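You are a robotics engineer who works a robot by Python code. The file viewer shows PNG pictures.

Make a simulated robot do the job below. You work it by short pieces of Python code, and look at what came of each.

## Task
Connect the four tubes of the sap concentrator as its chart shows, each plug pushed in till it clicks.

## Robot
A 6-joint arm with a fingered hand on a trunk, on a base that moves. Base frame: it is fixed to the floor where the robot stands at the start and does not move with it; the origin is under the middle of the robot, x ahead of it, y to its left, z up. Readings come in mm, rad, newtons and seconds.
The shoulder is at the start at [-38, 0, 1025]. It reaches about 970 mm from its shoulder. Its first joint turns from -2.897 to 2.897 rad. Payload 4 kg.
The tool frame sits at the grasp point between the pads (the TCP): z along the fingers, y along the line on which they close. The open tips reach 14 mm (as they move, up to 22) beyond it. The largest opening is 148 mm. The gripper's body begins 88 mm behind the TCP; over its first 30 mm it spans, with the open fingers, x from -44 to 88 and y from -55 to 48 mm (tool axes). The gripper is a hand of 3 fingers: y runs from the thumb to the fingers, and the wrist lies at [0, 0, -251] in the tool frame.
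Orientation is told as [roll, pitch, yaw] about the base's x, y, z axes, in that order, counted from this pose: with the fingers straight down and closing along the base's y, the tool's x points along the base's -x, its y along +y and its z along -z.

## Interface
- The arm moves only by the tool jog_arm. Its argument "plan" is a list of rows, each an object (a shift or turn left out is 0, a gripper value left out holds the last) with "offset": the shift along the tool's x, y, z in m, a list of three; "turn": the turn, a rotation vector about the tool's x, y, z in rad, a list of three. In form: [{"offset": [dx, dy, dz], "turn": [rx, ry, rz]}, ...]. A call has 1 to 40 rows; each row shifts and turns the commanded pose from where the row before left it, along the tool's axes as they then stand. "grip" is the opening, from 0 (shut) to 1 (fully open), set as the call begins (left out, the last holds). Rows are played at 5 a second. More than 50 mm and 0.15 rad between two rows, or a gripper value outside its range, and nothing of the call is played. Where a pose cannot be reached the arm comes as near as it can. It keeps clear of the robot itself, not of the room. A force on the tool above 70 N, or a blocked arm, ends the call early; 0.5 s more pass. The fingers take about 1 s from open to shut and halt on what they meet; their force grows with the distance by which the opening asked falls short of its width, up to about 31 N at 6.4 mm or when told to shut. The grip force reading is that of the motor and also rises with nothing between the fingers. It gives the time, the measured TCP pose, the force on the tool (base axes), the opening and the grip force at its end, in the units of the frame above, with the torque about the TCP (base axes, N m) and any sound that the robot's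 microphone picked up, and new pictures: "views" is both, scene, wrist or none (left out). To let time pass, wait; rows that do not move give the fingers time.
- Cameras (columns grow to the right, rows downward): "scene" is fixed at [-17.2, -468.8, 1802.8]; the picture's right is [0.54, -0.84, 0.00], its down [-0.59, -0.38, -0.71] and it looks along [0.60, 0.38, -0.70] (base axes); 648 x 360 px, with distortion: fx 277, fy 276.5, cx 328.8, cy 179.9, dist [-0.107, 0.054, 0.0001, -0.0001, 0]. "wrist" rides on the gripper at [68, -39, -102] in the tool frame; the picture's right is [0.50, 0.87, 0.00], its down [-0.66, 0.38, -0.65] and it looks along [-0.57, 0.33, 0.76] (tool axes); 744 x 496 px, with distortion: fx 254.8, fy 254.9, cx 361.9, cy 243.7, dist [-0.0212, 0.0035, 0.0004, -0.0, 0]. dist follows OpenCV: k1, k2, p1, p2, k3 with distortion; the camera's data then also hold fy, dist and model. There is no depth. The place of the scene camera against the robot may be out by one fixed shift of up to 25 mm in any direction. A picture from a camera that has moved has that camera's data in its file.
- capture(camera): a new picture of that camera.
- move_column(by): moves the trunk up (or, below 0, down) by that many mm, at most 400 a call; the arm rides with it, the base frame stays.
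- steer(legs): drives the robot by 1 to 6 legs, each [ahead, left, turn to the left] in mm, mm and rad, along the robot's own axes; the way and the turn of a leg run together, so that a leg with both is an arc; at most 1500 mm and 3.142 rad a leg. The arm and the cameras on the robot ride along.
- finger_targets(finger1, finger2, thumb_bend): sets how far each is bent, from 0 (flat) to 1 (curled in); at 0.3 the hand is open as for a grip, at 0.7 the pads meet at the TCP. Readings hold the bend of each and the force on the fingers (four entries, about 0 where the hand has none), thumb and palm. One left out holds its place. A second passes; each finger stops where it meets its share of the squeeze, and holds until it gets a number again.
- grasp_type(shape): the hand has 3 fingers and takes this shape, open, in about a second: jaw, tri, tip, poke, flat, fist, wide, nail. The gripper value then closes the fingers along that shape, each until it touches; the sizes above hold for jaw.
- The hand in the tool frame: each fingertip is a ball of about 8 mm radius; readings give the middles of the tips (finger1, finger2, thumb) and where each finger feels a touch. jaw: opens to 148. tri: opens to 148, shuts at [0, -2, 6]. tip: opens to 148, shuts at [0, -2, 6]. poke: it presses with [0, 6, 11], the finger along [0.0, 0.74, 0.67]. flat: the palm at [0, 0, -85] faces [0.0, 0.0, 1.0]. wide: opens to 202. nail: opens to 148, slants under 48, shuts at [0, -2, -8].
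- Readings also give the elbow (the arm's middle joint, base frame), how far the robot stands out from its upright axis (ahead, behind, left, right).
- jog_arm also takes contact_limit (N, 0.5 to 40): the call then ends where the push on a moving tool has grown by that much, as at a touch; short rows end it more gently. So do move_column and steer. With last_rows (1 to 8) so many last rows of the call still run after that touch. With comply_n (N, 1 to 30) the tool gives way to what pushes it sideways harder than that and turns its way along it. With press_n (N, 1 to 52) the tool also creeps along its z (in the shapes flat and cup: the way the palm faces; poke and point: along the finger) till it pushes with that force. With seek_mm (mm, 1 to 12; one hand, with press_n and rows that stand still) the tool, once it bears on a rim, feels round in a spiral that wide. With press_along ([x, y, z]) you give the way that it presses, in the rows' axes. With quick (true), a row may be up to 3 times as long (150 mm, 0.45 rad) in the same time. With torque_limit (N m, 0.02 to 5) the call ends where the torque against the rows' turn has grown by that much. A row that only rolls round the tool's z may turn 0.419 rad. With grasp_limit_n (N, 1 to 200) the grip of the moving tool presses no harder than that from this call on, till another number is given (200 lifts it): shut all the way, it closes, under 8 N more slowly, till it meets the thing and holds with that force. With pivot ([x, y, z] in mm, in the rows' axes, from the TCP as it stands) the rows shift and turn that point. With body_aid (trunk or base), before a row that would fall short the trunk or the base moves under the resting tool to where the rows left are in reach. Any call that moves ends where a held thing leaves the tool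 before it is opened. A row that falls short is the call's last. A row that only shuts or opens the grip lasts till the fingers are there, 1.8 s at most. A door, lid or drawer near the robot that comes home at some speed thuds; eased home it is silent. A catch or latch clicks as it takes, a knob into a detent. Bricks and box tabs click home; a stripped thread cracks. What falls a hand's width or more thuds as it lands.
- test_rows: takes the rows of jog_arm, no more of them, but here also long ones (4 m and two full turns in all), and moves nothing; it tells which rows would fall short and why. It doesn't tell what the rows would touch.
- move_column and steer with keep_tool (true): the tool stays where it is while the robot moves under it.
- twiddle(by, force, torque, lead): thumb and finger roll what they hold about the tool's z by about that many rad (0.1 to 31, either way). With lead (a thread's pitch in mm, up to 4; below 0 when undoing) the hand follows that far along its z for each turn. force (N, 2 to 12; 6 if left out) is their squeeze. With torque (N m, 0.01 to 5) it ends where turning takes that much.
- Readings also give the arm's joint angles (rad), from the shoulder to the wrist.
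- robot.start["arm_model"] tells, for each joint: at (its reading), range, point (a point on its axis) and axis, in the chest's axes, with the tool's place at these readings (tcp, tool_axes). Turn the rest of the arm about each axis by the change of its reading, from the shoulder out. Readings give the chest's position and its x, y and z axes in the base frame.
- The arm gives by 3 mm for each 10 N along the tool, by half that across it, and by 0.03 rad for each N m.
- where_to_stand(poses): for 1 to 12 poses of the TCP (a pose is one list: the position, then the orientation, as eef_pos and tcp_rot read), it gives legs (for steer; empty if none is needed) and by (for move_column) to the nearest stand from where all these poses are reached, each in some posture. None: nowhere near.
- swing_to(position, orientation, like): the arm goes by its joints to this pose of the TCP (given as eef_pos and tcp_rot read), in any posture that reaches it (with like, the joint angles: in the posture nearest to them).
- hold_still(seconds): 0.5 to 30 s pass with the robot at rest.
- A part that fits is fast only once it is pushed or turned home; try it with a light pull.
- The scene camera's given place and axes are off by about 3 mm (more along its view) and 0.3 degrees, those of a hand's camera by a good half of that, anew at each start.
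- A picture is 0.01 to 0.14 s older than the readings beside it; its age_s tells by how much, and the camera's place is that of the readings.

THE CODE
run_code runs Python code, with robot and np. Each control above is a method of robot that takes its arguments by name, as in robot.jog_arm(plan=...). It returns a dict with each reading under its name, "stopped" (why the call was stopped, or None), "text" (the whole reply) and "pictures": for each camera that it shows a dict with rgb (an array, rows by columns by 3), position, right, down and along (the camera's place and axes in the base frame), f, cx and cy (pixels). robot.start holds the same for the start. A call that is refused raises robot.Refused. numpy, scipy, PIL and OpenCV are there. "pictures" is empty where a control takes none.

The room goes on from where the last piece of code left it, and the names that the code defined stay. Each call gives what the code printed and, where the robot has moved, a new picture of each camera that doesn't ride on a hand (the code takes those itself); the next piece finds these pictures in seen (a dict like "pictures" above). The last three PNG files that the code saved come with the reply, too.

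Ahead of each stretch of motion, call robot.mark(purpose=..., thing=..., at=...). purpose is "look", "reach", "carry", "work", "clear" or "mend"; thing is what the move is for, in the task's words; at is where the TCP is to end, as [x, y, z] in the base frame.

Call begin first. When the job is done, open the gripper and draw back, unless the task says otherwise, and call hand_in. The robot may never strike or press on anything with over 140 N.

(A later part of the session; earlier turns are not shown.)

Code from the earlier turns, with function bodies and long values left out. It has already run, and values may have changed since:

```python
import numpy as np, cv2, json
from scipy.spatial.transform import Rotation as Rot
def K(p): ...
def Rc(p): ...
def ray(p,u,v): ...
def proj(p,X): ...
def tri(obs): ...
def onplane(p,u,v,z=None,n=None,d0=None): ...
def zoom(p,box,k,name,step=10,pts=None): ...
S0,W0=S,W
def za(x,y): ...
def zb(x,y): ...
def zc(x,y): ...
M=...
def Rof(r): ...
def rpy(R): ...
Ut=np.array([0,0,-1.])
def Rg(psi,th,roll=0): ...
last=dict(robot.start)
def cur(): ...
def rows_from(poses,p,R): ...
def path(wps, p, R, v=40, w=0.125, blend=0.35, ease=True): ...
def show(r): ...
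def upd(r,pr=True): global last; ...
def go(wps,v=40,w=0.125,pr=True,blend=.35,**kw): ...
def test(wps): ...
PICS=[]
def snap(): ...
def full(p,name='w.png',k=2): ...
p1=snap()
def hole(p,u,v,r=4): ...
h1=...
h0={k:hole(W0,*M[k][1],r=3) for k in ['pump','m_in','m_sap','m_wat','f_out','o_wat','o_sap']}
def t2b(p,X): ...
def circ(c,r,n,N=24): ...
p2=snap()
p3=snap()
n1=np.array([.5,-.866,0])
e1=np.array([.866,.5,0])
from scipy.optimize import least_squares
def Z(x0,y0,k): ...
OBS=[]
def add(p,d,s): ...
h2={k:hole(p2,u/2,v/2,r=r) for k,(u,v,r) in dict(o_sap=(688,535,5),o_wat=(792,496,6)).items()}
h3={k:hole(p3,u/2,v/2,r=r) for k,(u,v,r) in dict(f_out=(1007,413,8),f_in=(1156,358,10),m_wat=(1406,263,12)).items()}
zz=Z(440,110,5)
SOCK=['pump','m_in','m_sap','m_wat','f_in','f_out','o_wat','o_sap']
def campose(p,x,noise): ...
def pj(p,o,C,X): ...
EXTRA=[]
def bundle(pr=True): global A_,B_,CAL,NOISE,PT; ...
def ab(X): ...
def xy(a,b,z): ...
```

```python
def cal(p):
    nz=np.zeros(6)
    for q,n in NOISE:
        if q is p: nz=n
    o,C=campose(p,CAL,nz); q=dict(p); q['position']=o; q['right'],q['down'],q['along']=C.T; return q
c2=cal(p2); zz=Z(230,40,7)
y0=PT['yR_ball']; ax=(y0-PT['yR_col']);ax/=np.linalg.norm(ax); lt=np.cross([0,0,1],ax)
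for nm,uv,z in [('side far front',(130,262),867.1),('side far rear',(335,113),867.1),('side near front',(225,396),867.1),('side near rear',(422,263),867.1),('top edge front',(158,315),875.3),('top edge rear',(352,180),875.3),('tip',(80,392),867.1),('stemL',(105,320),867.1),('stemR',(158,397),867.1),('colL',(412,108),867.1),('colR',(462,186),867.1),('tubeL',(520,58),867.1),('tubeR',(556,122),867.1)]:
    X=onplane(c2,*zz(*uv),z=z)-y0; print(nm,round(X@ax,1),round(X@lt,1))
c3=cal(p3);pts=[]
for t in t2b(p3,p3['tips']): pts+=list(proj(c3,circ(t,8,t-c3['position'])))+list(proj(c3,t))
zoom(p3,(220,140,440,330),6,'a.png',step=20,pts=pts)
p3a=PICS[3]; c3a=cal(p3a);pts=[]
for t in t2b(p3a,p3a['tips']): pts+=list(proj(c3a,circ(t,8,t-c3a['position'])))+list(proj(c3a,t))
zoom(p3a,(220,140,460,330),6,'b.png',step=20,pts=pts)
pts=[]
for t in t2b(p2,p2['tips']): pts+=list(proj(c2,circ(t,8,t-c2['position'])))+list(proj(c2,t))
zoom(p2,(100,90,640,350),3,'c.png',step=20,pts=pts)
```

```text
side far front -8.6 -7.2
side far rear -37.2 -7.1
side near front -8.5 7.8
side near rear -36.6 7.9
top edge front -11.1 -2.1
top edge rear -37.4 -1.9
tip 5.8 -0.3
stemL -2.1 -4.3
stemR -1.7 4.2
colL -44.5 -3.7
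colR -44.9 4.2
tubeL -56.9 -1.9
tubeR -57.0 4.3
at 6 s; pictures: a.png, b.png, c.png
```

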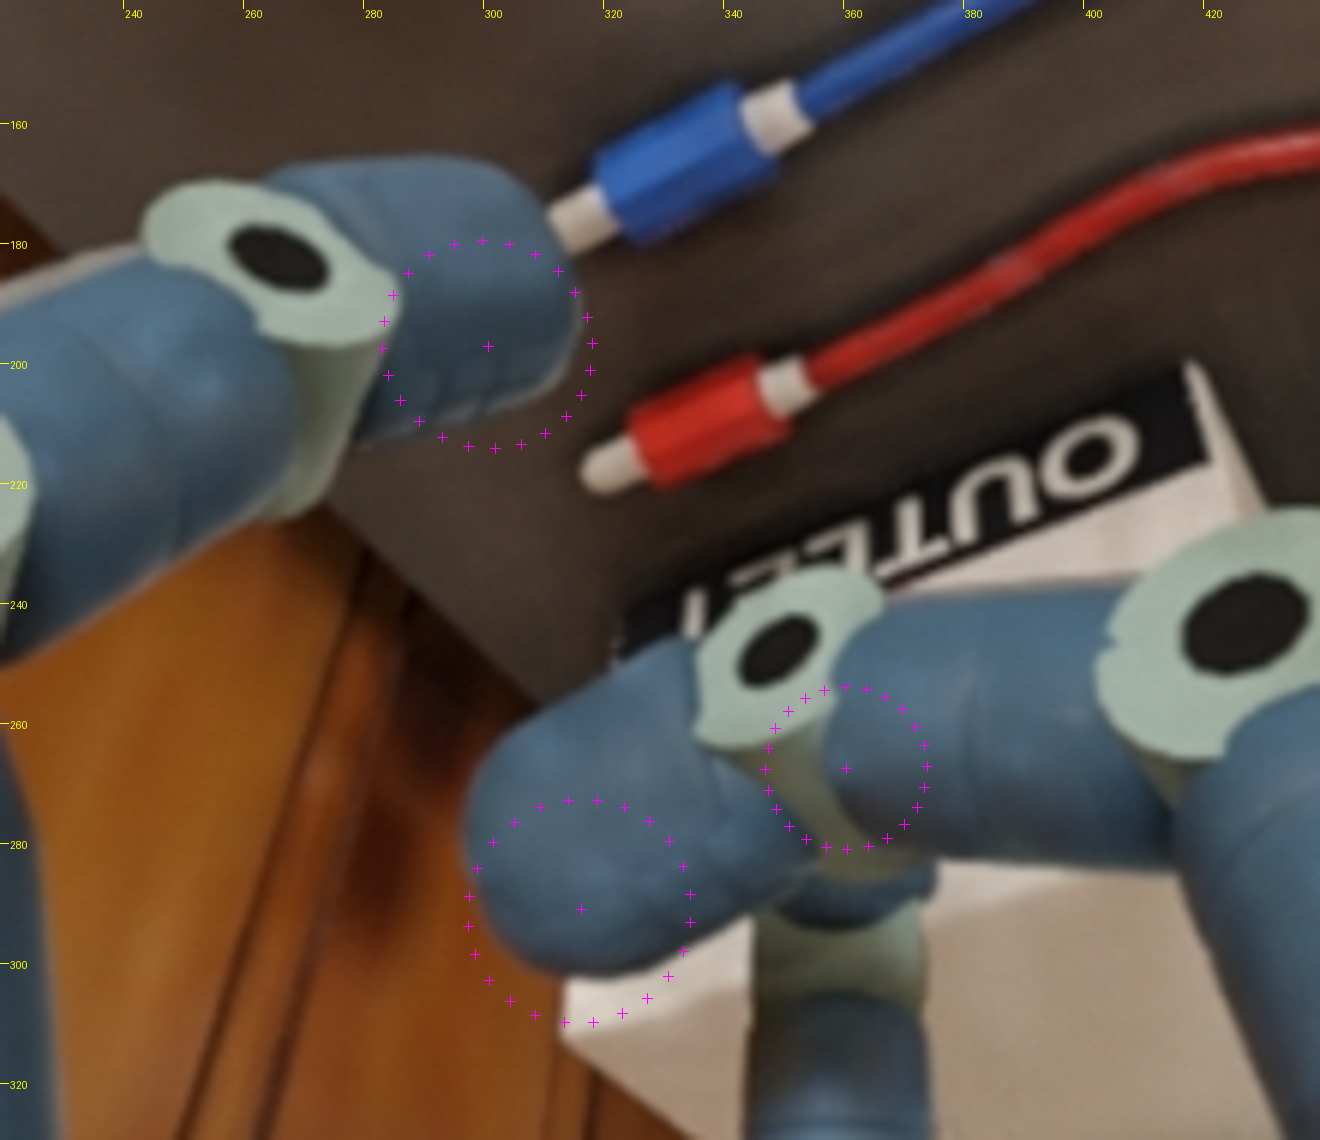

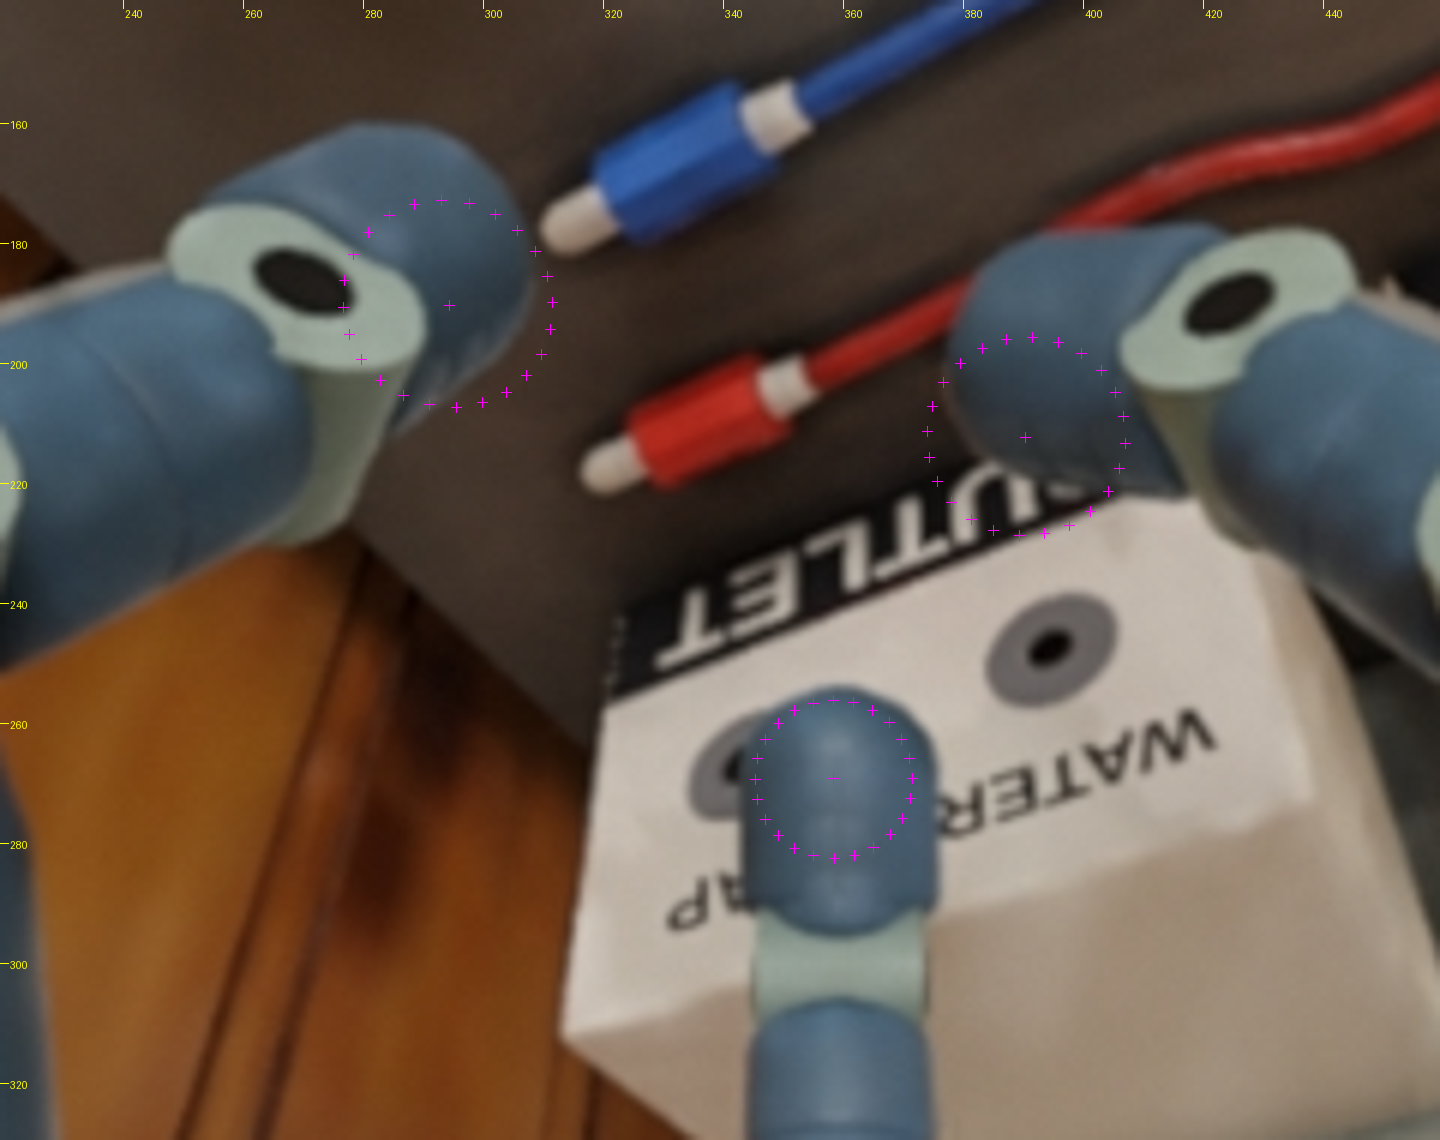

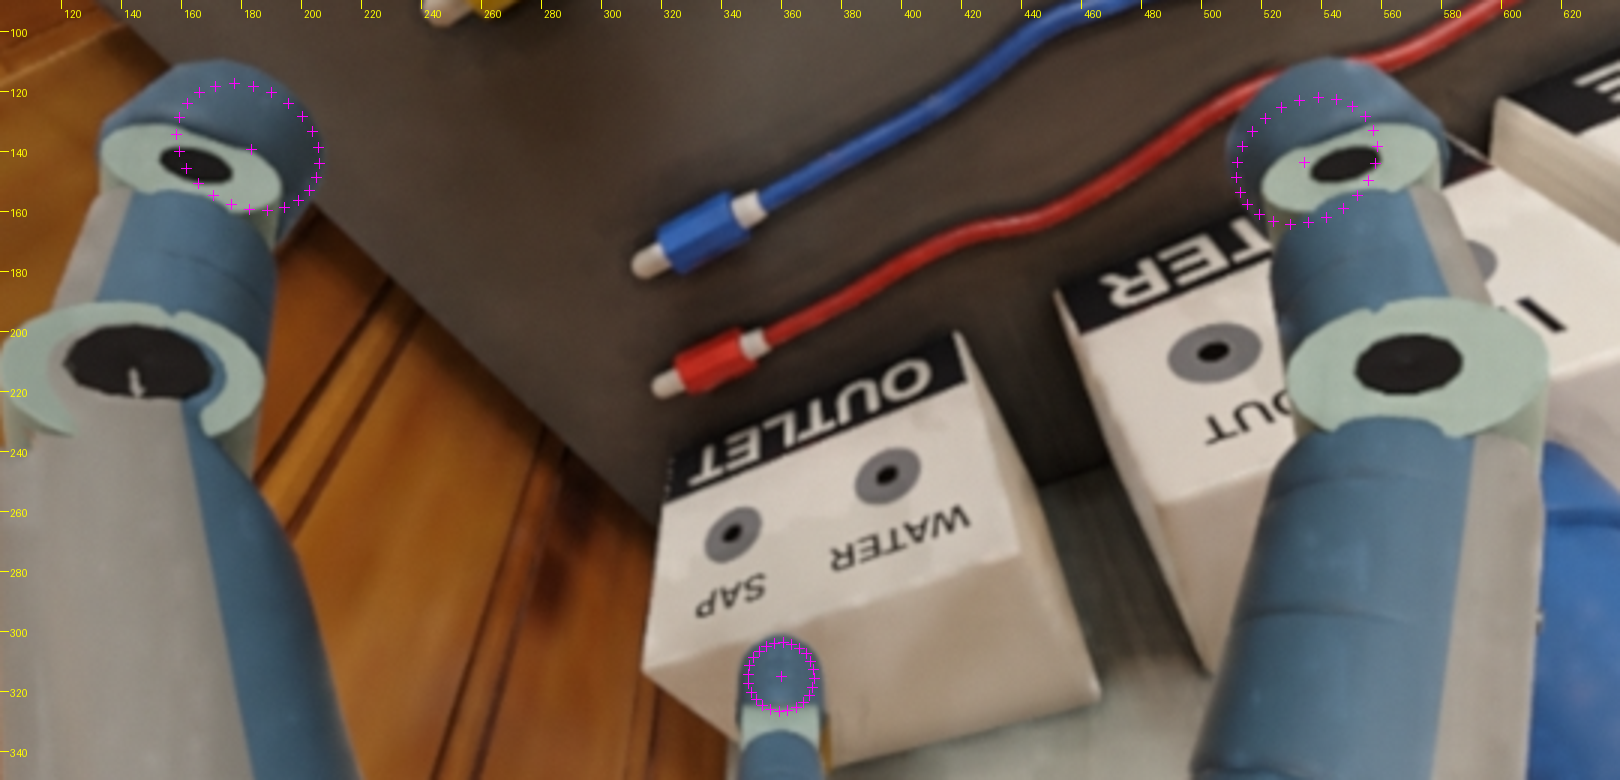

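```python
E={'finger1':np.array([np.sqrt(3)/2,.5,0]),'finger2':np.array([-np.sqrt(3)/2,.5,0]),'thumb':np.array([0,-1.,0])}
def GG(third):
    F=-E[third]; return np.stack([F,np.cross(Ut,F),Ut],1)
def Rh(third,psi,th,roll=0): return Rot.from_euler('ZXY',[psi,roll,-th],degrees=True).as_matrix()@GG(third).T
def pinch(third,r=20): return -E[third]*r/2+np.array([0,0,6.])
def pose(third,X,psi,th,roll=0,r=20):
    R=Rh(third,psi,th,roll); return np.array(X,float)-R@pinch(third,r),R
def plug(n):
    d=PT[n+'_ball']-PT[n+'_col']; d[2]=0; d/=np.linalg.norm(d); return PT[n+'_ball'],d,np.degrees(np.arctan2(d[1],d[0]))
b0,d0,psi0=plug('bR'); Xg=b0-25*d0; print(Xg,psi0)
TH=15
pg=pose('finger1',Xg+[0,0,34]-2*A_,psi0,TH)
go([pg],v=35)
p4=snap(); full(p4)
print(pg[0],rpy(pg[1]).round(3).tolist())
```

```text
[ 548.3 -330.1  867.2] -99.64049200815273
clock: 7.9
eef_pos: [546.3, -320.6, 903.3]
tcp_rot: [-0.133, -0.229, -1.199]
wrist_force: [-0.5, 0.2, -0.5]
moment: [0.0, 0.01, -0.01]
finger_gap: 34.8
grip_force: 0.1
shape: fingers
bend: [1.0, 0.57, 0.58]
finger forces: [0.0, 0.0, 0.1, 0.0, 0.0, 0.0]
fingertips: [[-18.3, -10.5, -45.8], [-27.6, 16.6, 6.2], [0.0, -23.1, -1.8]]
joint angles: [0.428, 0.7, 0.0, 1.068, -0.195, 1.14, -0.698]
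elbow: [252.1, -113.5, 1236.1]
joints allow a turn about the tool's z of: [3.665, -2.269]
trunk travel left (down, up): [-175.0, 142.0]
robot x, y, heading: [1.3, 0.8, -0.0]
stands out: [609.0, 313.0, 362.0, 361.0]
chest position: [-68.4, -1.4, 1031.4]
chest axes: [[0.9823, 0.0, -0.1874], [0.0, 1.0, 0.0], [0.1874, 0.0, 0.9823]]
[ 548.2 -318.7  904.4] [-0.133, -0.226, -1.2]
at 8 s; pictures: scene, w.png
```

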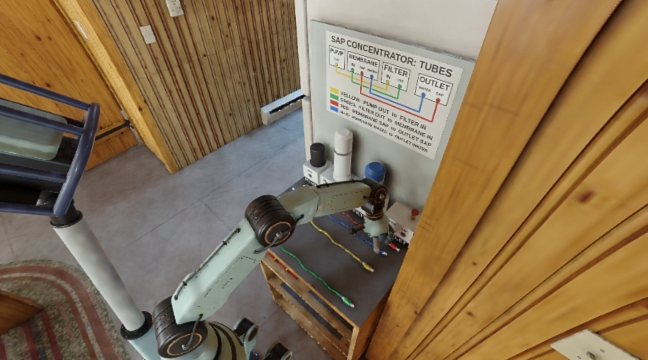

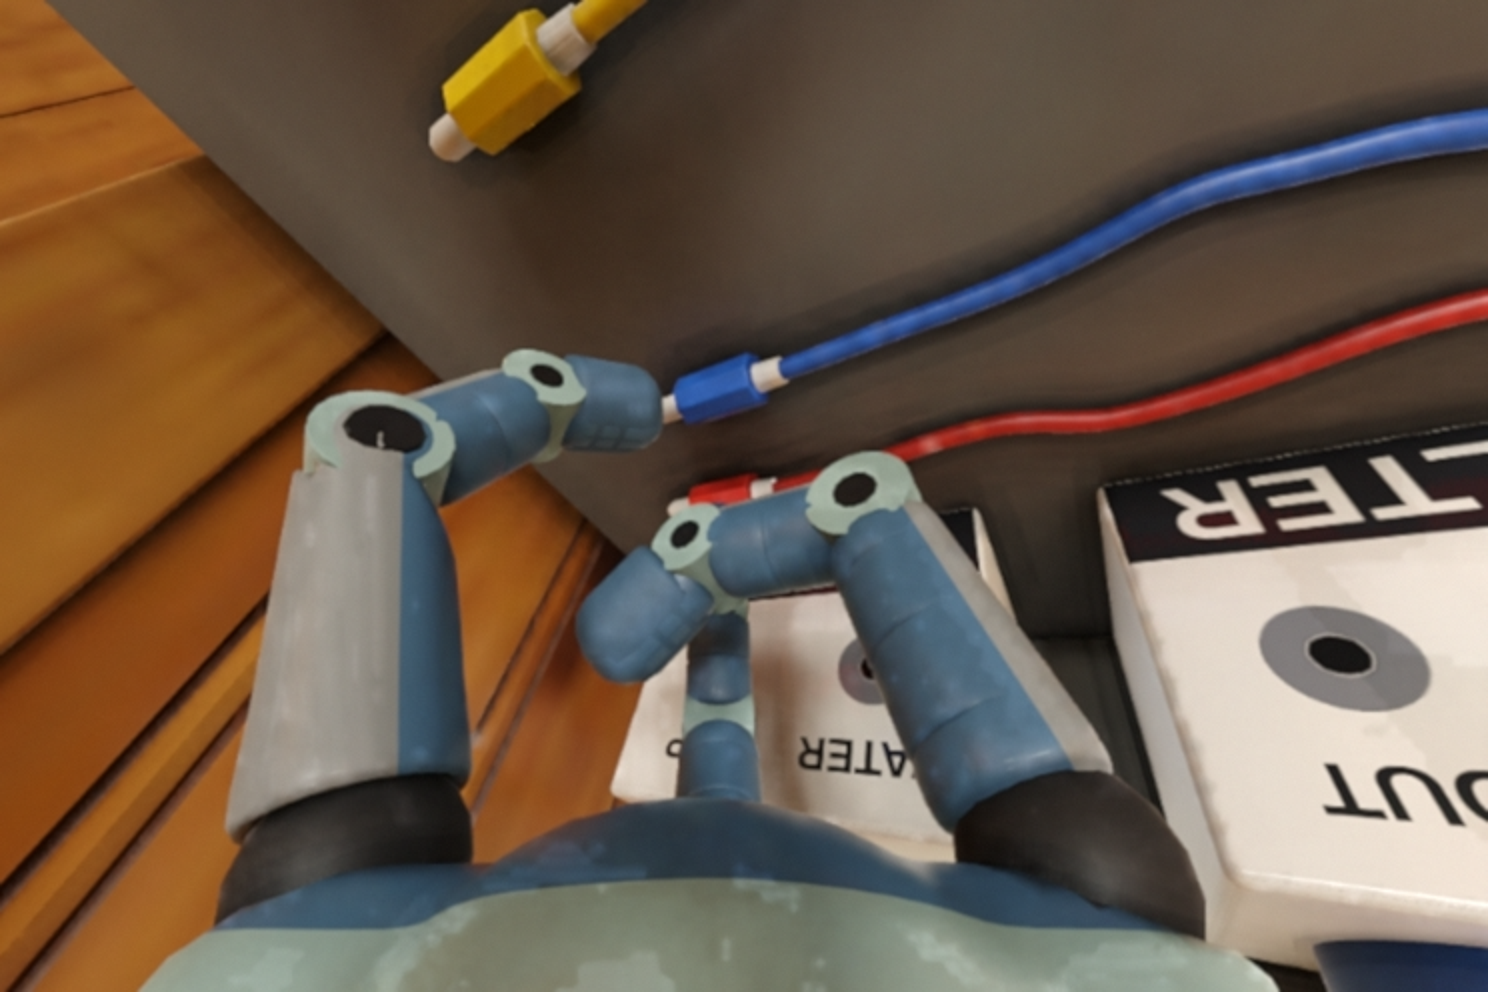

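```python
def toolray(p,u,v):
    o,d=ray(cal(p),u,v); return p['R'].T@(o-p['tcp']), p['R'].T@d
def joint(p,f,u,v,w):
    o,d=toolray(p,u/2-.25,v/2-.25); e=E[f]; n=np.cross([0,0,1.],e); s=np.sign(o@n)
    X=o+d*(s*w-o@n)/(d@n); return np.array([X@e,X[2]])
def rep(p,f,pip,dip,i):
    P=joint(p,f,*pip,11.5);D=joint(p,f,*dip,9.5);t=p['tips'][i];T=np.array([t@E[f],t[2]])
    ang=lambda a,b:round(np.degrees(np.arctan2(b[0]-a[0],b[1]-a[1])))
    print(f,'PIP',P,'DIP',D,'tip',T,'len',np.linalg.norm(D-P).round(1),np.linalg.norm(T-D).round(1),'ang',ang([40,-92],P),ang(P,D),ang(D,T))
    return P,D
rep(p2,'thumb',(292,421),(331,290),2);rep(p2,'finger1',(1138,422),(1097,290),0)
rep(p3a,'thumb',(375,427),(541,374),2);rep(p3a,'finger1',(974,442),(849,380),0)
P,D=rep(p3,'thumb',(380,428),(533,366),2);rep(p3,'finger1',(855,488),(700,497),0)
for J in (P,D): print('same joint on finger2 ->',proj(cal(p3),t2b(p3,E['finger2']*J[0]+[0,0,J[1]]))*2)
P,D=rep(p4,'thumb',(385,428),(546,376),2);rep(p4,'finger1',(853,490),(684,534),0)
for J in (P,D): print('same joint on finger2 ->',proj(cal(p4),t2b(p4,E['finger2']*J[0]+[0,0,J[1]]))*2)
zoom(p4,(270,150,460,350),7,'a.png',pts=proj(cal(p4),[PT[k] for k in('bR_ball','bR_col','rR_ball','rR_col','o_wat')]))
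zoom(p4,(200,0,330,100),8,'b.png',pts=proj(cal(p4),[PT[k] for k in('yR_ball','yR_col')]))
```

```text
thumb PIP [ 65.8 -46.9] DIP [ 78.3 -15. ] tip [82.5  6.4] len 34.2 21.9 ang 30 21 11
finger1 PIP [ 66.3 -47.1] DIP [ 78.3 -14.2] tip [82.3  5.3] len 35.0 19.9 ang 30 20 11
thumb PIP [ 59.  -42.5] DIP [ 44.4 -11.3] tip [35.4  8.6] len 34.5 21.8 ang 21 -25 -24
finger1 PIP [ 49.8 -39. ] DIP [36.4 -6. ] tip [17.2  5. ] len 35.7 22.1 ang 10 -22 -60
thumb PIP [ 58.5 -42.4] DIP [ 46.4 -10.1] tip [31.6  5.6] len 34.5 21.6 ang 20 -21 -43
finger1 PIP [ 31.5 -38.8] DIP [  1.3 -22.3] tip [-21.4 -28.6] len 34.5 23.5 ang -9 -61 -105
same joint on finger2 -> [[718.  741.1]]
same joint on finger2 -> [[718.9 609.5]]
thumb PIP [ 56.  -46.2] DIP [ 41.8 -16.1] tip [23.1 -1.8] len 33.3 23.5 ang 19 -25 -53
finger1 PIP [ 31.1 -44.5] DIP [ -0.8 -36.5] tip [-21.1 -45.8] len 32.9 22.3 ang -11 -76 -115
same joint on finger2 -> [[715.9 737.2]]
same joint on finger2 -> [[716.5 604.6]]
at 8 s; pictures: a.png, b.png
```

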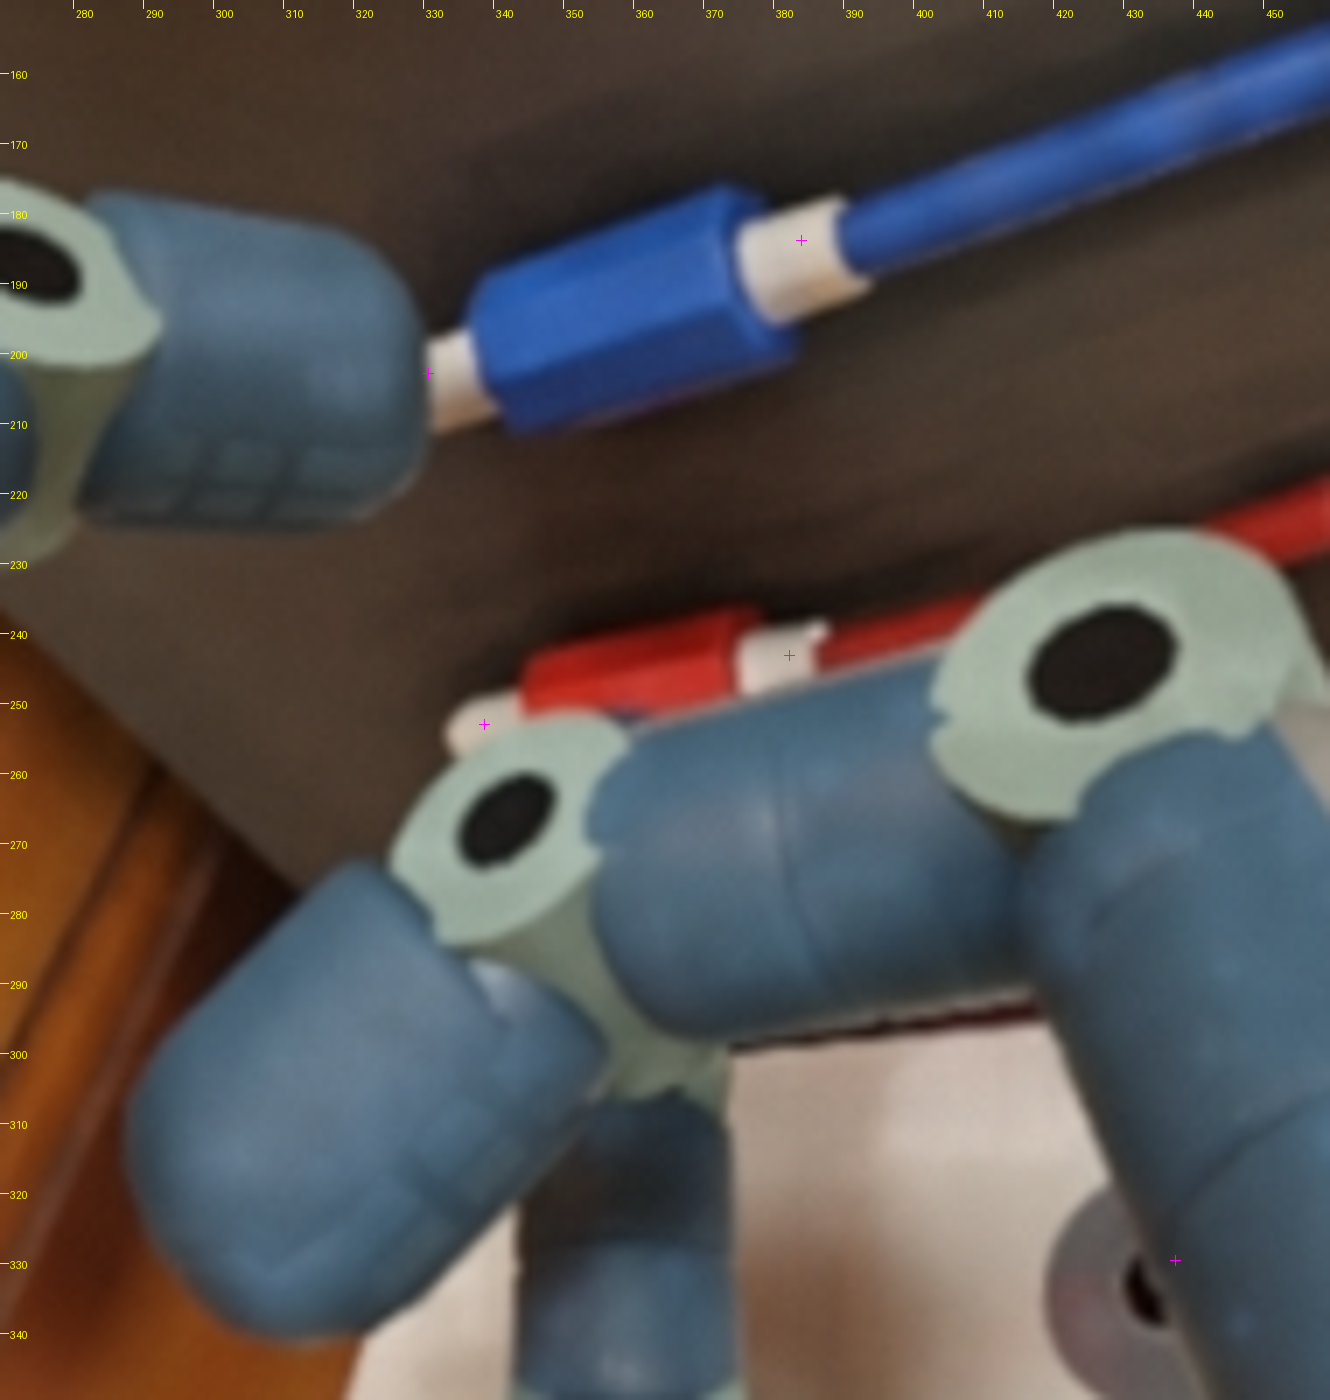

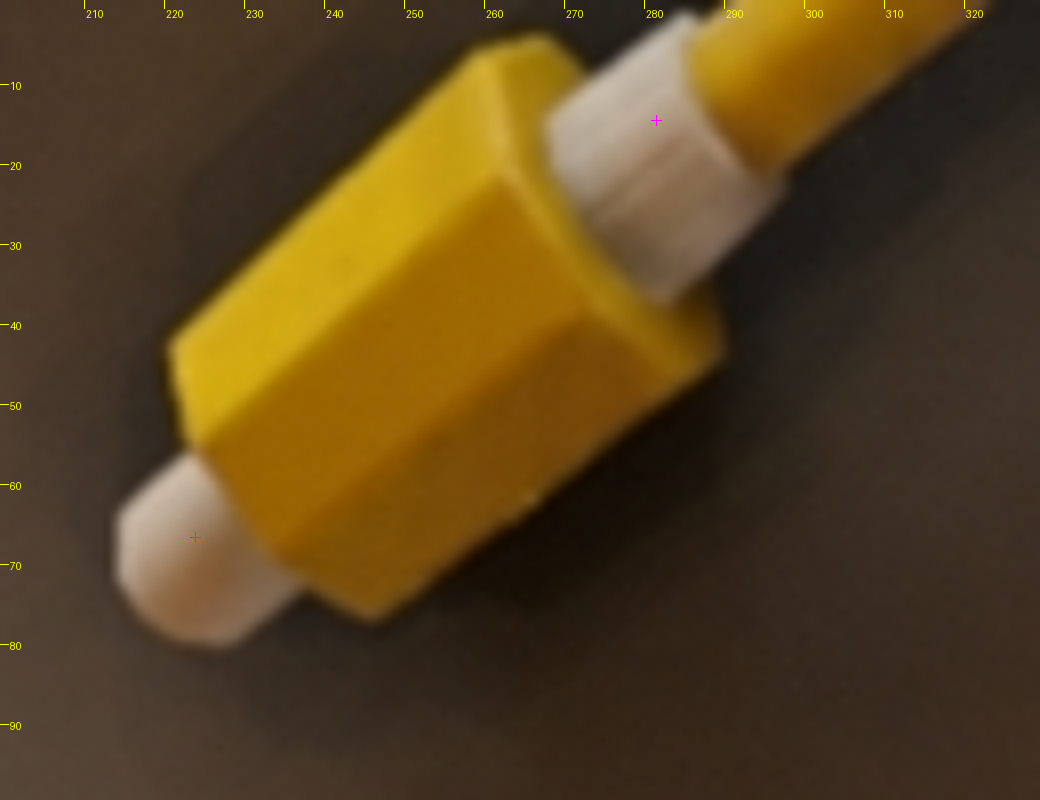

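```python
p5=snap()
print(p5['position']-p4['position'],p4['age_s'],p5['age_s'],np.abs(p5['rgb'].astype(int)-p4['rgb']).mean())
zoom(p5,(270,150,460,350),7,'a.png',pts=proj(cal(p5),[PT[k] for k in('bR_ball','bR_col','rR_ball','rR_col','o_wat')]))
zoom(p5,(200,0,330,100),8,'b.png',pts=proj(cal(p5),[PT[k] for k in('yR_ball','yR_col')]))
zoom(p5,(530,220,744,460),5,'c.png',pts=proj(cal(p5),[PT[k] for k in('f_out','f_lab_r','f_tr')]))
```

```text
[0. 0. 0.] 0.056 0.056 7.4016911275870045
at 8 s; pictures: a.png, b.png, c.png
```

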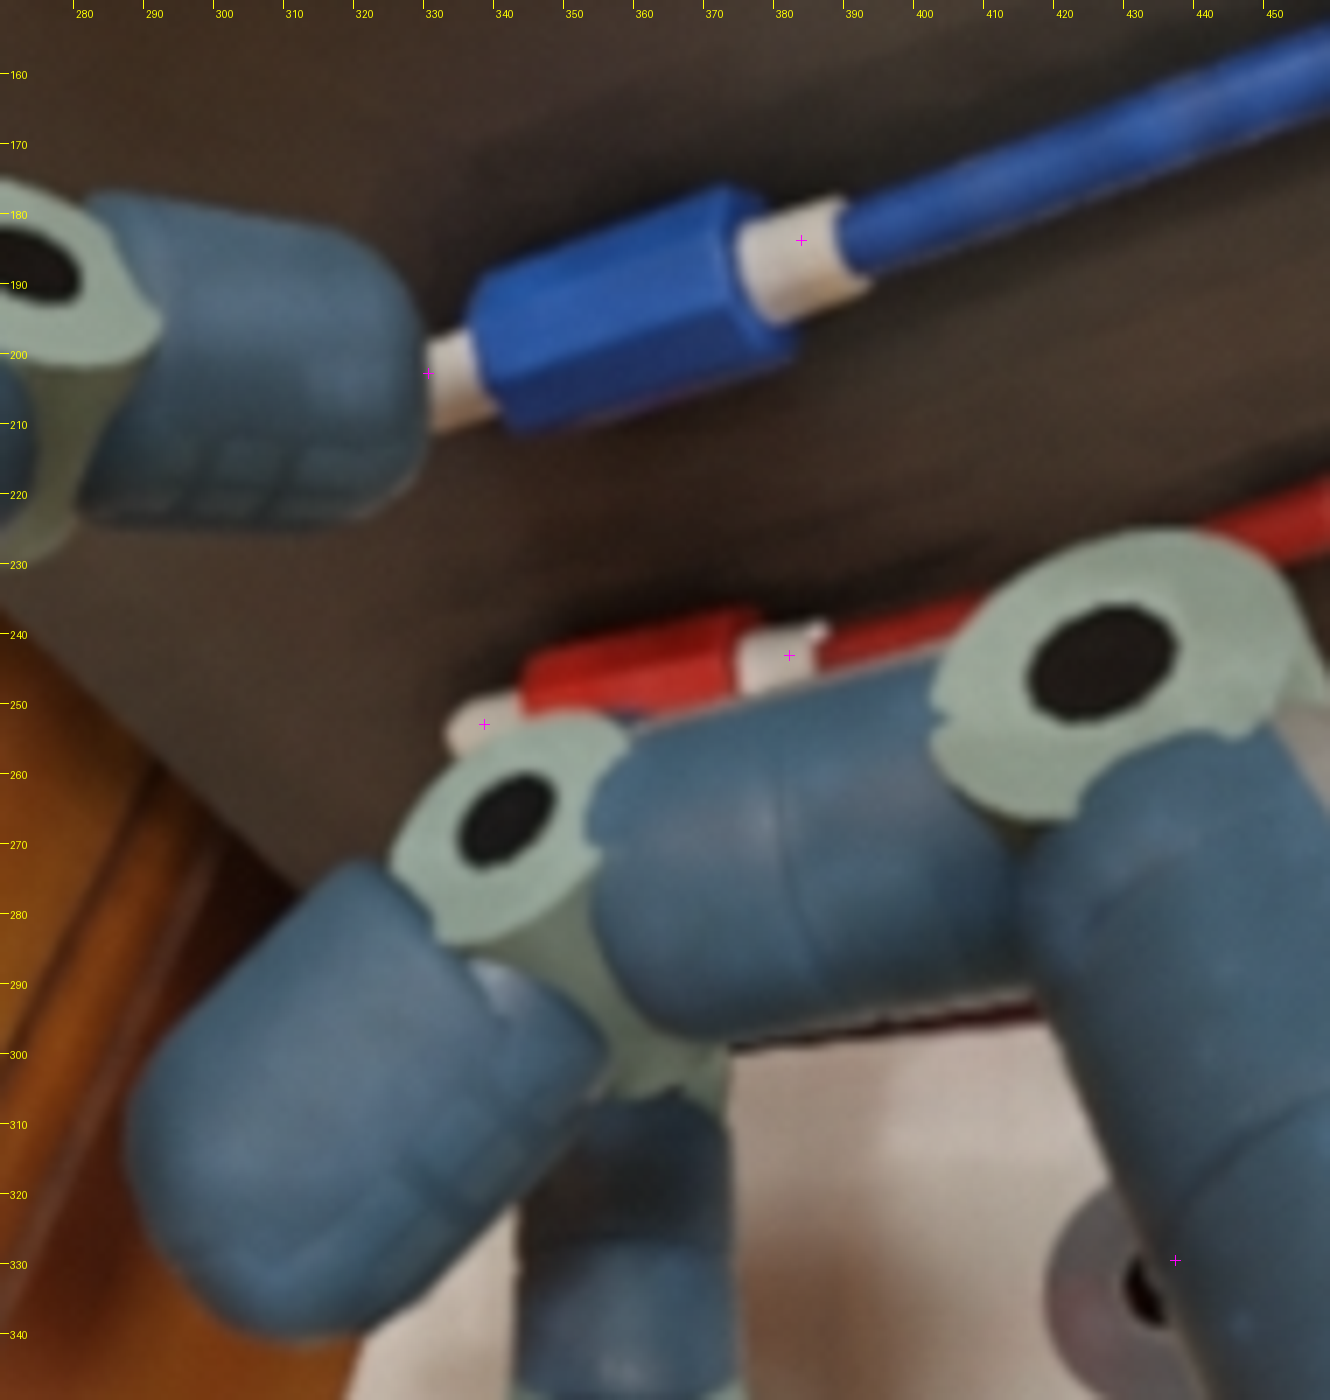

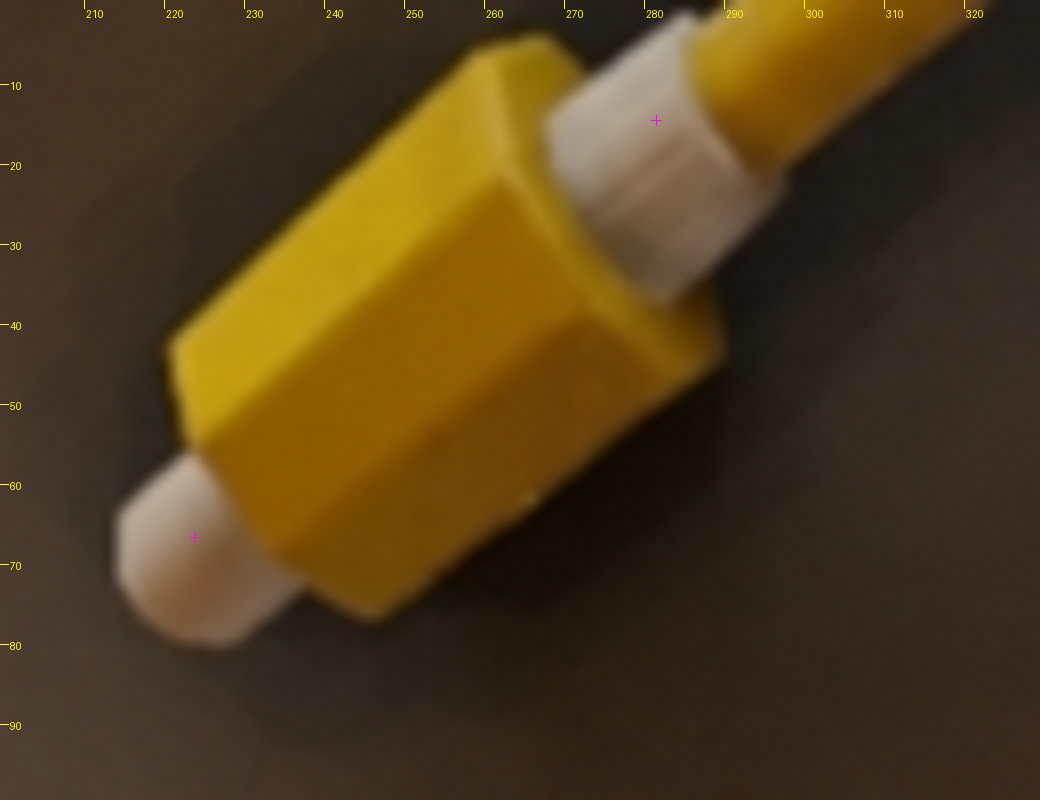

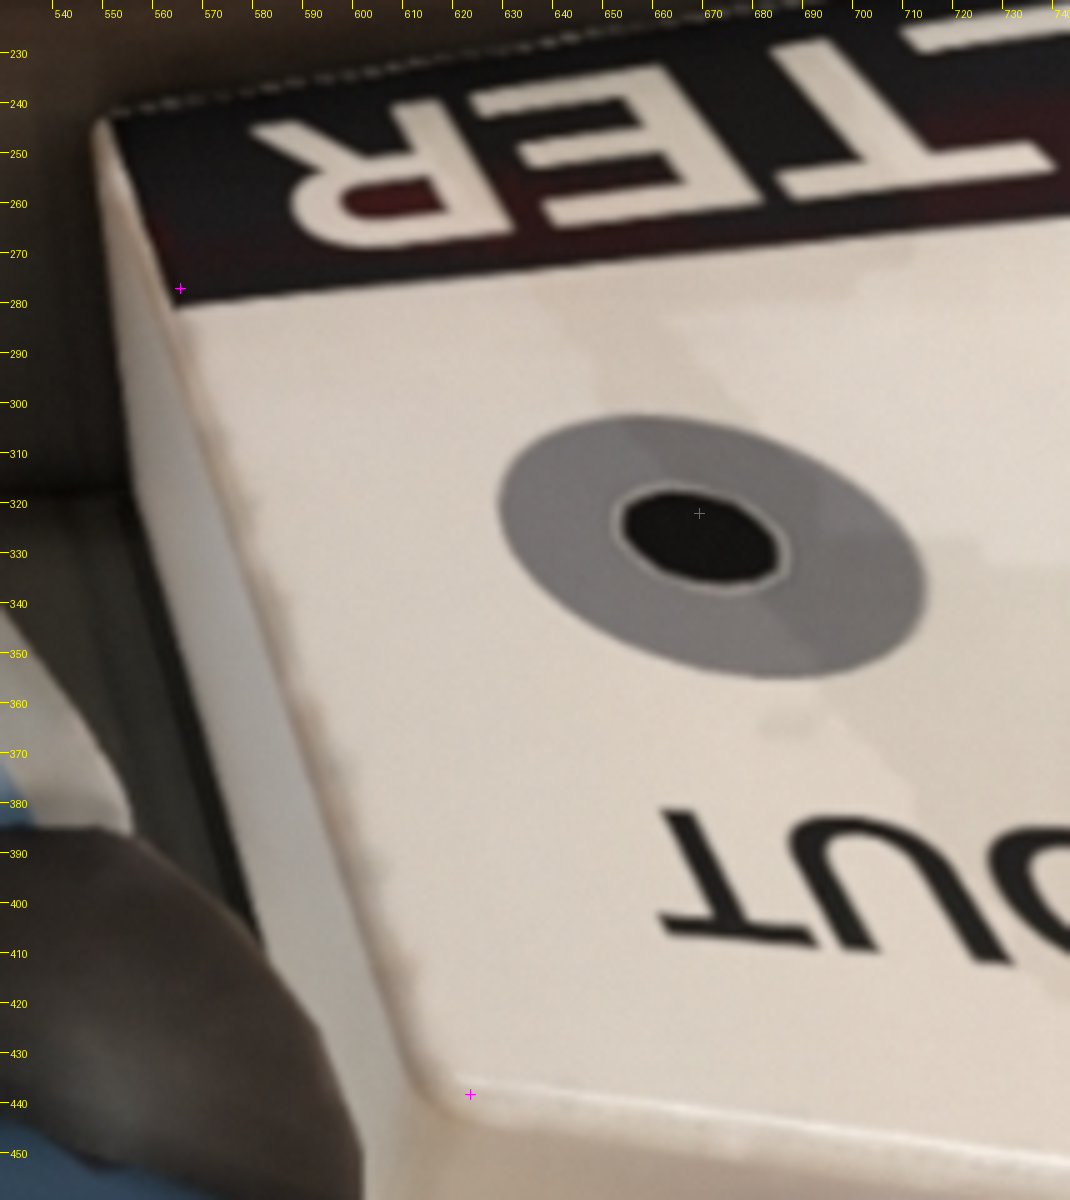

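```python
for p in PICS: print(p['R'].T@(p['position']-p['tcp']), Rot.from_matrix((Rc(p)@p['R']).T@(Rc(PICS[1])@PICS[1]['R'])).as_rotvec()*1000)
def relmean():
    U=[];seen_=set()
    for p in PICS:
        key=tuple(np.round(p['position'],1))
        if key not in seen_: seen_.add(key);U.append(p)
    return np.mean([p['R'].T@(p['position']-p['tcp']) for p in U],0), Rot.from_matrix([p['R'].T@Rc(p).T for p in U]).mean().as_matrix()
MP,MR=relmean()
def campose(p,x,noise):
    if p is S0: dp,dr=x['sc'][:3],x['sc'][3:]; return np.array(p['position'])+dp, Rot.from_rotvec(dr).as_matrix()@Rc(p).T
    if '_o' not in p:
        p['_o']=(np.array(p['position'])+p['tcp']+p['R']@MP)/2; p['_C']=Rot.from_matrix([Rc(p).T,p['R']@MR]).mean().as_matrix()
    C=p['_C']; return p['_o']+C@x['mt'][:3]+noise[:3], Rot.from_rotvec(noise[3:]).as_matrix()@C@Rot.from_rotvec(x['mt'][3:]).as_matrix()
def mount(x=None):
    x=x or CAL; return MP+MR@x['mt'][:3], MR@Rot.from_rotvec(x['mt'][3:]).as_matrix()
def toolcam(p):
    q=dict(p);q['position'],C=mount();q['right'],q['down'],q['along']=C.T;return q
def truetcp(p):
    c=cal(p);m,C=mount();R=Rc(c).T@C.T;return c['position']-R@m,R
zz=Z(270,150,7);add(p5,dict(bR_col=zz(798,259),rR_ball=zz(484,733),rR_col=zz(778,660)),.6)
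zz=Z(200,0,8);add(p5,dict(yR_ball=zz(202,556),yR_col=zz(655,155)),1.5)
zz=Z(530,220,5);add(p5,dict(f_out=zz(700,538),f_lab_r=zz(172,309)),.4)
add(p5,dict(o_wat=Z(270,150,7)(1160,1288)),1.)
# the far finger's middle lies on u=360.0 in every picture
def fing(x,P):
    o,C=mount(x); uv=pj(p5,o,C,np.array([E['finger2']*82+[0,0,6],E['finger2']*32+[0,0,6],E['finger2']*66+[0,0,-47]]))
    return (uv[:,0]-[359.6,359.5,359.6])/.5
EXTRA=[fing]
bundle()
for p,n in NOISE: print(n[:3],n[3:]*1000)
for n in ['bR_ball','bR_col','o_wat','o_sap','f_out']: print(n,PT[n],ab(PT[n]))
print(mount()[0],truetcp(p5)[0],p5['tcp'])
```

```text
[  67.7  -39.8 -103. ] [-0.8  2.3 -1.6]
[  68.9  -40.6 -101.9] [0. 0. 0.]
[  67.8  -40.5 -102. ] [ 0.  -1.5 -0.6]
[  68.7  -41.2 -102.2] [ 0.3 -3.4 -1.5]
[  68.7  -41.2 -102.2] [ 0.3 -3.4 -1.4]
[  67.2  -39.5 -105.3] [-0.8 -1.7  1.6]
[  67.2  -39.5 -105.3] [-0.8 -1.7  1.6]
cost 26.36403518368143 142
mount [2.  0.1 3.5] [-0.13, 0.07, -0.02] sd [0.4 1.2 1.5] [0.1, 0.12, 0.1]
scene [ -2.7   4.5 -14. ] [ 0.2  0.2 -0.2]
psi -9.33558514866431 [('a', np.float64(676.1)), ('zs', np.float64(919.3)), ('zp', np.float64(868.1)), ('zt', np.float64(860.7))] [1.6 1.7 1.8 2.1]
big [(5, 'yR_ball', [-1.3, 0.3]), (5, 'o_wat', [1.0, -0.8])]
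[-0.3  0.1  0.1] [-0.   0.8 -0.6]
[ 0.6 -0.1 -0.3] [ 0.2 -0.8  0.5]
[-0.1 -0.1 -0. ] [-0.3  0.3 -0.3]
[-0.1 -0.1  0. ] [-0.4  0.1 -0. ]
[-0. -0. -0.] [0. 0. 0.]
[0.  0.3 0.2] [-0.2  0.2  0.7]
bR_ball [ 544.1 -355.7  868.3] [ 594.6 -262.7  868.3]
bR_col [ 551.  -316.1  868.1] [ 595.  -222.5  868.1]
o_wat [ 632.  -323.7  919.3] [ 676.1 -216.9  919.3]
o_sap [ 622.2 -383.   919.3] [ 676.1 -277.   919.3]
f_out [ 648.5 -222.8  919.3] [ 676.1 -114.6  919.3]
[  67.   -37.4 -100.3] [ 546.9 -320.4  904.8] [ 546.3 -320.6  903.3]
at 8 s; pictures: none, as the robot has not moved
```

```python
zt=CAL['zt']; ztop=PT['f_tr'][2]
print('top',ztop)
print('filter front',ab(onplane(cal(p3),596,236,z=ztop)),'membr front',ab(onplane(cal(p1),907/2,476/2,z=ztop)),'pump front',ab(onplane(cal(W0),*zc(410,858),z=ztop)))
print('pump box',ab(onplane(cal(W0),*zc(550,888),z=ztop)),ab(onplane(cal(W0),*zc(365,797),z=ztop)),'membr left',ab(onplane(cal(W0),*zc(338,779),z=ztop)),'back',ab(onplane(cal(p2),466,321,z=ztop)))
print('table right edge',ab(onplane(cal(p5),60,20,z=zt)),ab(onplane(cal(p5),290,260,z=zt)))
def fchain(f,r,z=None):
    if r is None: J=[(40,-92),(31,-39),(-1,-31),(-21,-46)] if f!='thumb' else [(40,-92),(58,-42),(26,-35),(8,-48)]
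    elif f=='thumb': J=[(40,-92),(58.5,-42.4),(44,-11.5),(r,z)]
    else: J=[(40,-92),(np.interp(r,[0,17,32,82],[44,49.8,54,66]),np.interp(r,[0,17,32,82],[-38,-39,-40,-47])),(np.interp(r,[0,17,32,82],[22,36.4,47,78]),np.interp(r,[0,17,32,82],[-7,-6,-6,-14])),(r,6 if z is None else z)]
    S=[];rad=[14,11.5,10,9.5]
    for i in range(3):
        for s in np.linspace(0,1,6):
            a=np.array(J[i])*(1-s)+np.array(J[i+1])*s; S.append((*(E[f]*a[0]+[0,0,a[1]]),rad[i]*(1-s)+rad[i+1]*s))
    return np.array(S)
tt=np.linspace(0,2*np.pi,24,endpoint=False)
PALM=np.array([(40*np.cos(t),40*np.sin(t),z,9) for t in tt for z in(-94,-115,-135,-180,-250)])
CAM=np.array([(68+dx,-39+dy,-102+dz,6) for dx in(-14,14) for dy in(-12,12) for dz in(-10,8)])
def hand(f1,f2,th):
    return dict(f1=fchain('finger1',*f1),f2=fchain('finger2',*f2),th=fchain('thumb',*th),palm=PALM,cam=CAM)
def sdbox(Q,lo,hi):
    d=np.maximum(np.array(lo)-Q,Q-np.array(hi)); return np.linalg.norm(np.maximum(d,0),axis=1)+np.minimum(d.max(1),0)
def sdcyl(Q,a,b,r,z1):
    d=np.stack([np.hypot(Q[:,0]-a,Q[:,1]-b)-r,Q[:,2]-z1],1); return np.linalg.norm(np.maximum(d,0),axis=1)+np.minimum(d.max(1),0)
def sdseg(Q,p,q,r):
    p=np.array(p,float);q=np.array(q,float);t=np.clip((Q-p)@(q-p)/((q-p)@(q-p)),0,1); return np.linalg.norm(Q-p-np.outer(t,q-p),axis=1)-r
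SEGS={}
def clear(p,R,H,top=6,pr=True):
    out=[];a=CAL['a']
    for k,S in H.items():
        Q=ab(p+S[:,:3]@R.T);r=S[:,3]
        ob=dict(table=Q[:,2]-CAL['zt'],outlet=sdbox(Q,(a,-312,0),(780,-183,ztop)),filt=sdbox(Q,(a,-146,0),(780,-28,ztop)),memb=sdbox(Q,(a,-11,0),(780,150,ztop)),pump=sdbox(Q,(a,165,0),(780,252,ztop)),
            fcyl=sdcyl(Q,728,-87,42,1110),mcyl=sdcyl(Q,728,68,42,1220),pcyl=sdcyl(Q,728,208,40,1070),valve=sdcyl(Q,728,-280,16,1015),wall=Q[:,1]+365)
        for n,s in SEGS.items(): ob[n]=sdseg(Q,*s)
        out+=[(round(float((v-r).min()),1),k,n) for n,v in ob.items()]
    out.sort()
    if pr: print(out[:top])
    return out
def frame(tR,tL):   # right and left tip middles -> pinch point and axes (forward,left,up) in the tool frame
    tR=np.array(tR,float);tL=np.array(tL,float);L=(tL-tR)/np.linalg.norm(tL-tR);U=Ut-L*(Ut@L);U/=np.linalg.norm(U);return (tR+tL)/2,np.stack([np.cross(L,U),L,U],1)
def place(fr,X,psi,th,roll=0):
    R=Rot.from_euler('ZXY',[psi,roll,-th],degrees=True).as_matrix()@fr[1].T; return np.array(X,float)-R@fr[0],R
frR=frame([0,-23.1,-1.8],E['finger2']*14.5+[0,0,6])
b0,d0,psi0=plug('bR'); Xg=b0-25*d0
for th in (10,15):
    pg=place(frR,Xg-3*A_+[0,0,2],psi0,th); clear(*pg,hand((None,),(32,),(23.1,-1.8)))
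    print(ab(pg[0]+np.array(last['fingertips'])@pg[1].T))
    for s in('o_wat','f_in','f_out'):
        pi=place(frR,PT[s]-15*A_,np.degrees(CAL['psi']),th); clear(*pi,hand((None,),(14.5,),(23.1,-1.8)),4)
```

```text
top 964.8825520087566
filter front [691.5 -70.5 964.9] membr front [692.7  67.3 964.9] pump front [699.8 193.1 964.9]
pump box [677.1 251.3 964.9] [677.6 162.1 964.9] membr left [675.1 148.9 964.9] back [ 767.7 -182.1  964.9]
table right edge [ 445.3 -334.3  860.7] [ 640.4 -350.   860.7]
[(0.1, 'th', 'table'), (5.1, 'f2', 'table'), (31.0, 'f1', 'table'), (35.2, 'f2', 'outlet'), (54.0, 'palm', 'outlet'), (67.6, 'cam', 'table')]
[[ 582.9 -241.4  918.8]
 [ 622.7 -247.6  875.1]
 [ 574.9 -237.6  870.3]]
[(-7.6, 'f2', 'outlet'), (-4.3, 'th', 'outlet'), (2.3, 'f1', 'outlet'), (27.1, 'f2', 'filt')]
[(-7.3, 'f2', 'filt'), (-4.3, 'th', 'filt'), (2.1, 'palm', 'fcyl'), (2.3, 'f1', 'filt')]
[(-7.6, 'f2', 'filt'), (-0.2, 'th', 'filt'), (1.1, 'th', 'outlet'), (1.7, 'f2', 'fcyl')]
[(0.1, 'th', 'table'), (5.9, 'f2', 'table'), (28.5, 'f1', 'table'), (35.2, 'f2', 'outlet'), (53.8, 'palm', 'outlet'), (60.6, 'cam', 'table')]
[[ 582.9 -237.1  918.9]
 [ 622.7 -247.1  876. ]
 [ 574.9 -237.6  870.3]]
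[(-3.5, 'f2', 'outlet'), (-1.4, 'th', 'outlet'), (6.5, 'f1', 'outlet'), (27.9, 'f2', 'filt')]
[(-3.4, 'f2', 'filt'), (-1.4, 'th', 'filt'), (5.9, 'f2', 'memb'), (6.5, 'f1', 'filt')]
[(-3.5, 'f2', 'filt'), (0.2, 'th', 'filt'), (3.0, 'th', 'outlet'), (6.3, 'f2', 'fcyl')]
at 8 s; pictures: none, as the robot has not moved
```

```python
for th in (20,24,28):
    print('tilt',th)
    SEGS={}
    pg=place(frR,Xg-3*A_+[0,0,2],psi0,th); clear(*pg,hand((None,),(32,),(23.1,-1.8)),4)
    print(ab(pg[0]+np.array(last['fingertips'])@pg[1].T)[1:])
    s='f_out';S_=ab(PT[s]);SEGS={'own':(S_-[5,0,0],S_-[22,0,0],8.5),'tube':(S_-[22,0,0],S_-[120,0,0],4)}
    pi=place(frR,PT[s]-16*A_,np.degrees(CAL['psi']),th); clear(*pi,hand((None,),(14.5,),(23.1,-1.8)),9)
SEGS={}
```

```text
tilt 20
[(0.1, 'th', 'table'), (6.7, 'f2', 'table'), (24.1, 'f1', 'table'), (35.2, 'f2', 'outlet')]
[[ 622.7 -246.6  876.7]
 [ 574.9 -237.6  870.3]]
[(-1.1, 'f2', 'own'), (-1.1, 'th', 'own'), (-0.0, 'f2', 'filt'), (1.7, 'th', 'filt'), (4.4, 'f2', 'tube'), (4.4, 'th', 'tube'), (6.1, 'th', 'outlet'), (9.9, 'f2', 'fcyl'), (10.5, 'f1', 'tube')]
tilt 24
[(0.1, 'th', 'table'), (7.3, 'f2', 'table'), (20.4, 'f1', 'table'), (35.2, 'f2', 'outlet')]
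[[ 622.7 -246.1  877.3]
 [ 574.9 -237.6  870.3]]
[(-1.1, 'f2', 'own'), (-1.1, 'th', 'own'), (1.3, 'f2', 'filt'), (2.1, 'th', 'filt'), (4.4, 'f2', 'tube'), (4.4, 'th', 'tube'), (6.8, 'f1', 'tube'), (8.1, 'th', 'outlet'), (11.2, 'f2', 'fcyl')]
tilt 28
[(0.1, 'th', 'table'), (7.9, 'f2', 'table'), (16.6, 'f1', 'table'), (35.2, 'f2', 'outlet')]
[[ 622.7 -245.6  877.9]
 [ 574.9 -237.6  870.3]]
[(-1.1, 'f2', 'own'), (-1.1, 'th', 'own'), (2.6, 'f2', 'filt'), (2.6, 'th', 'filt'), (3.1, 'f1', 'tube'), (4.4, 'f2', 'tube'), (4.4, 'th', 'tube'), (10.2, 'th', 'outlet'), (12.2, 'f1', 'own')]
at 8 s; pictures: none, as the robot has not moved
```

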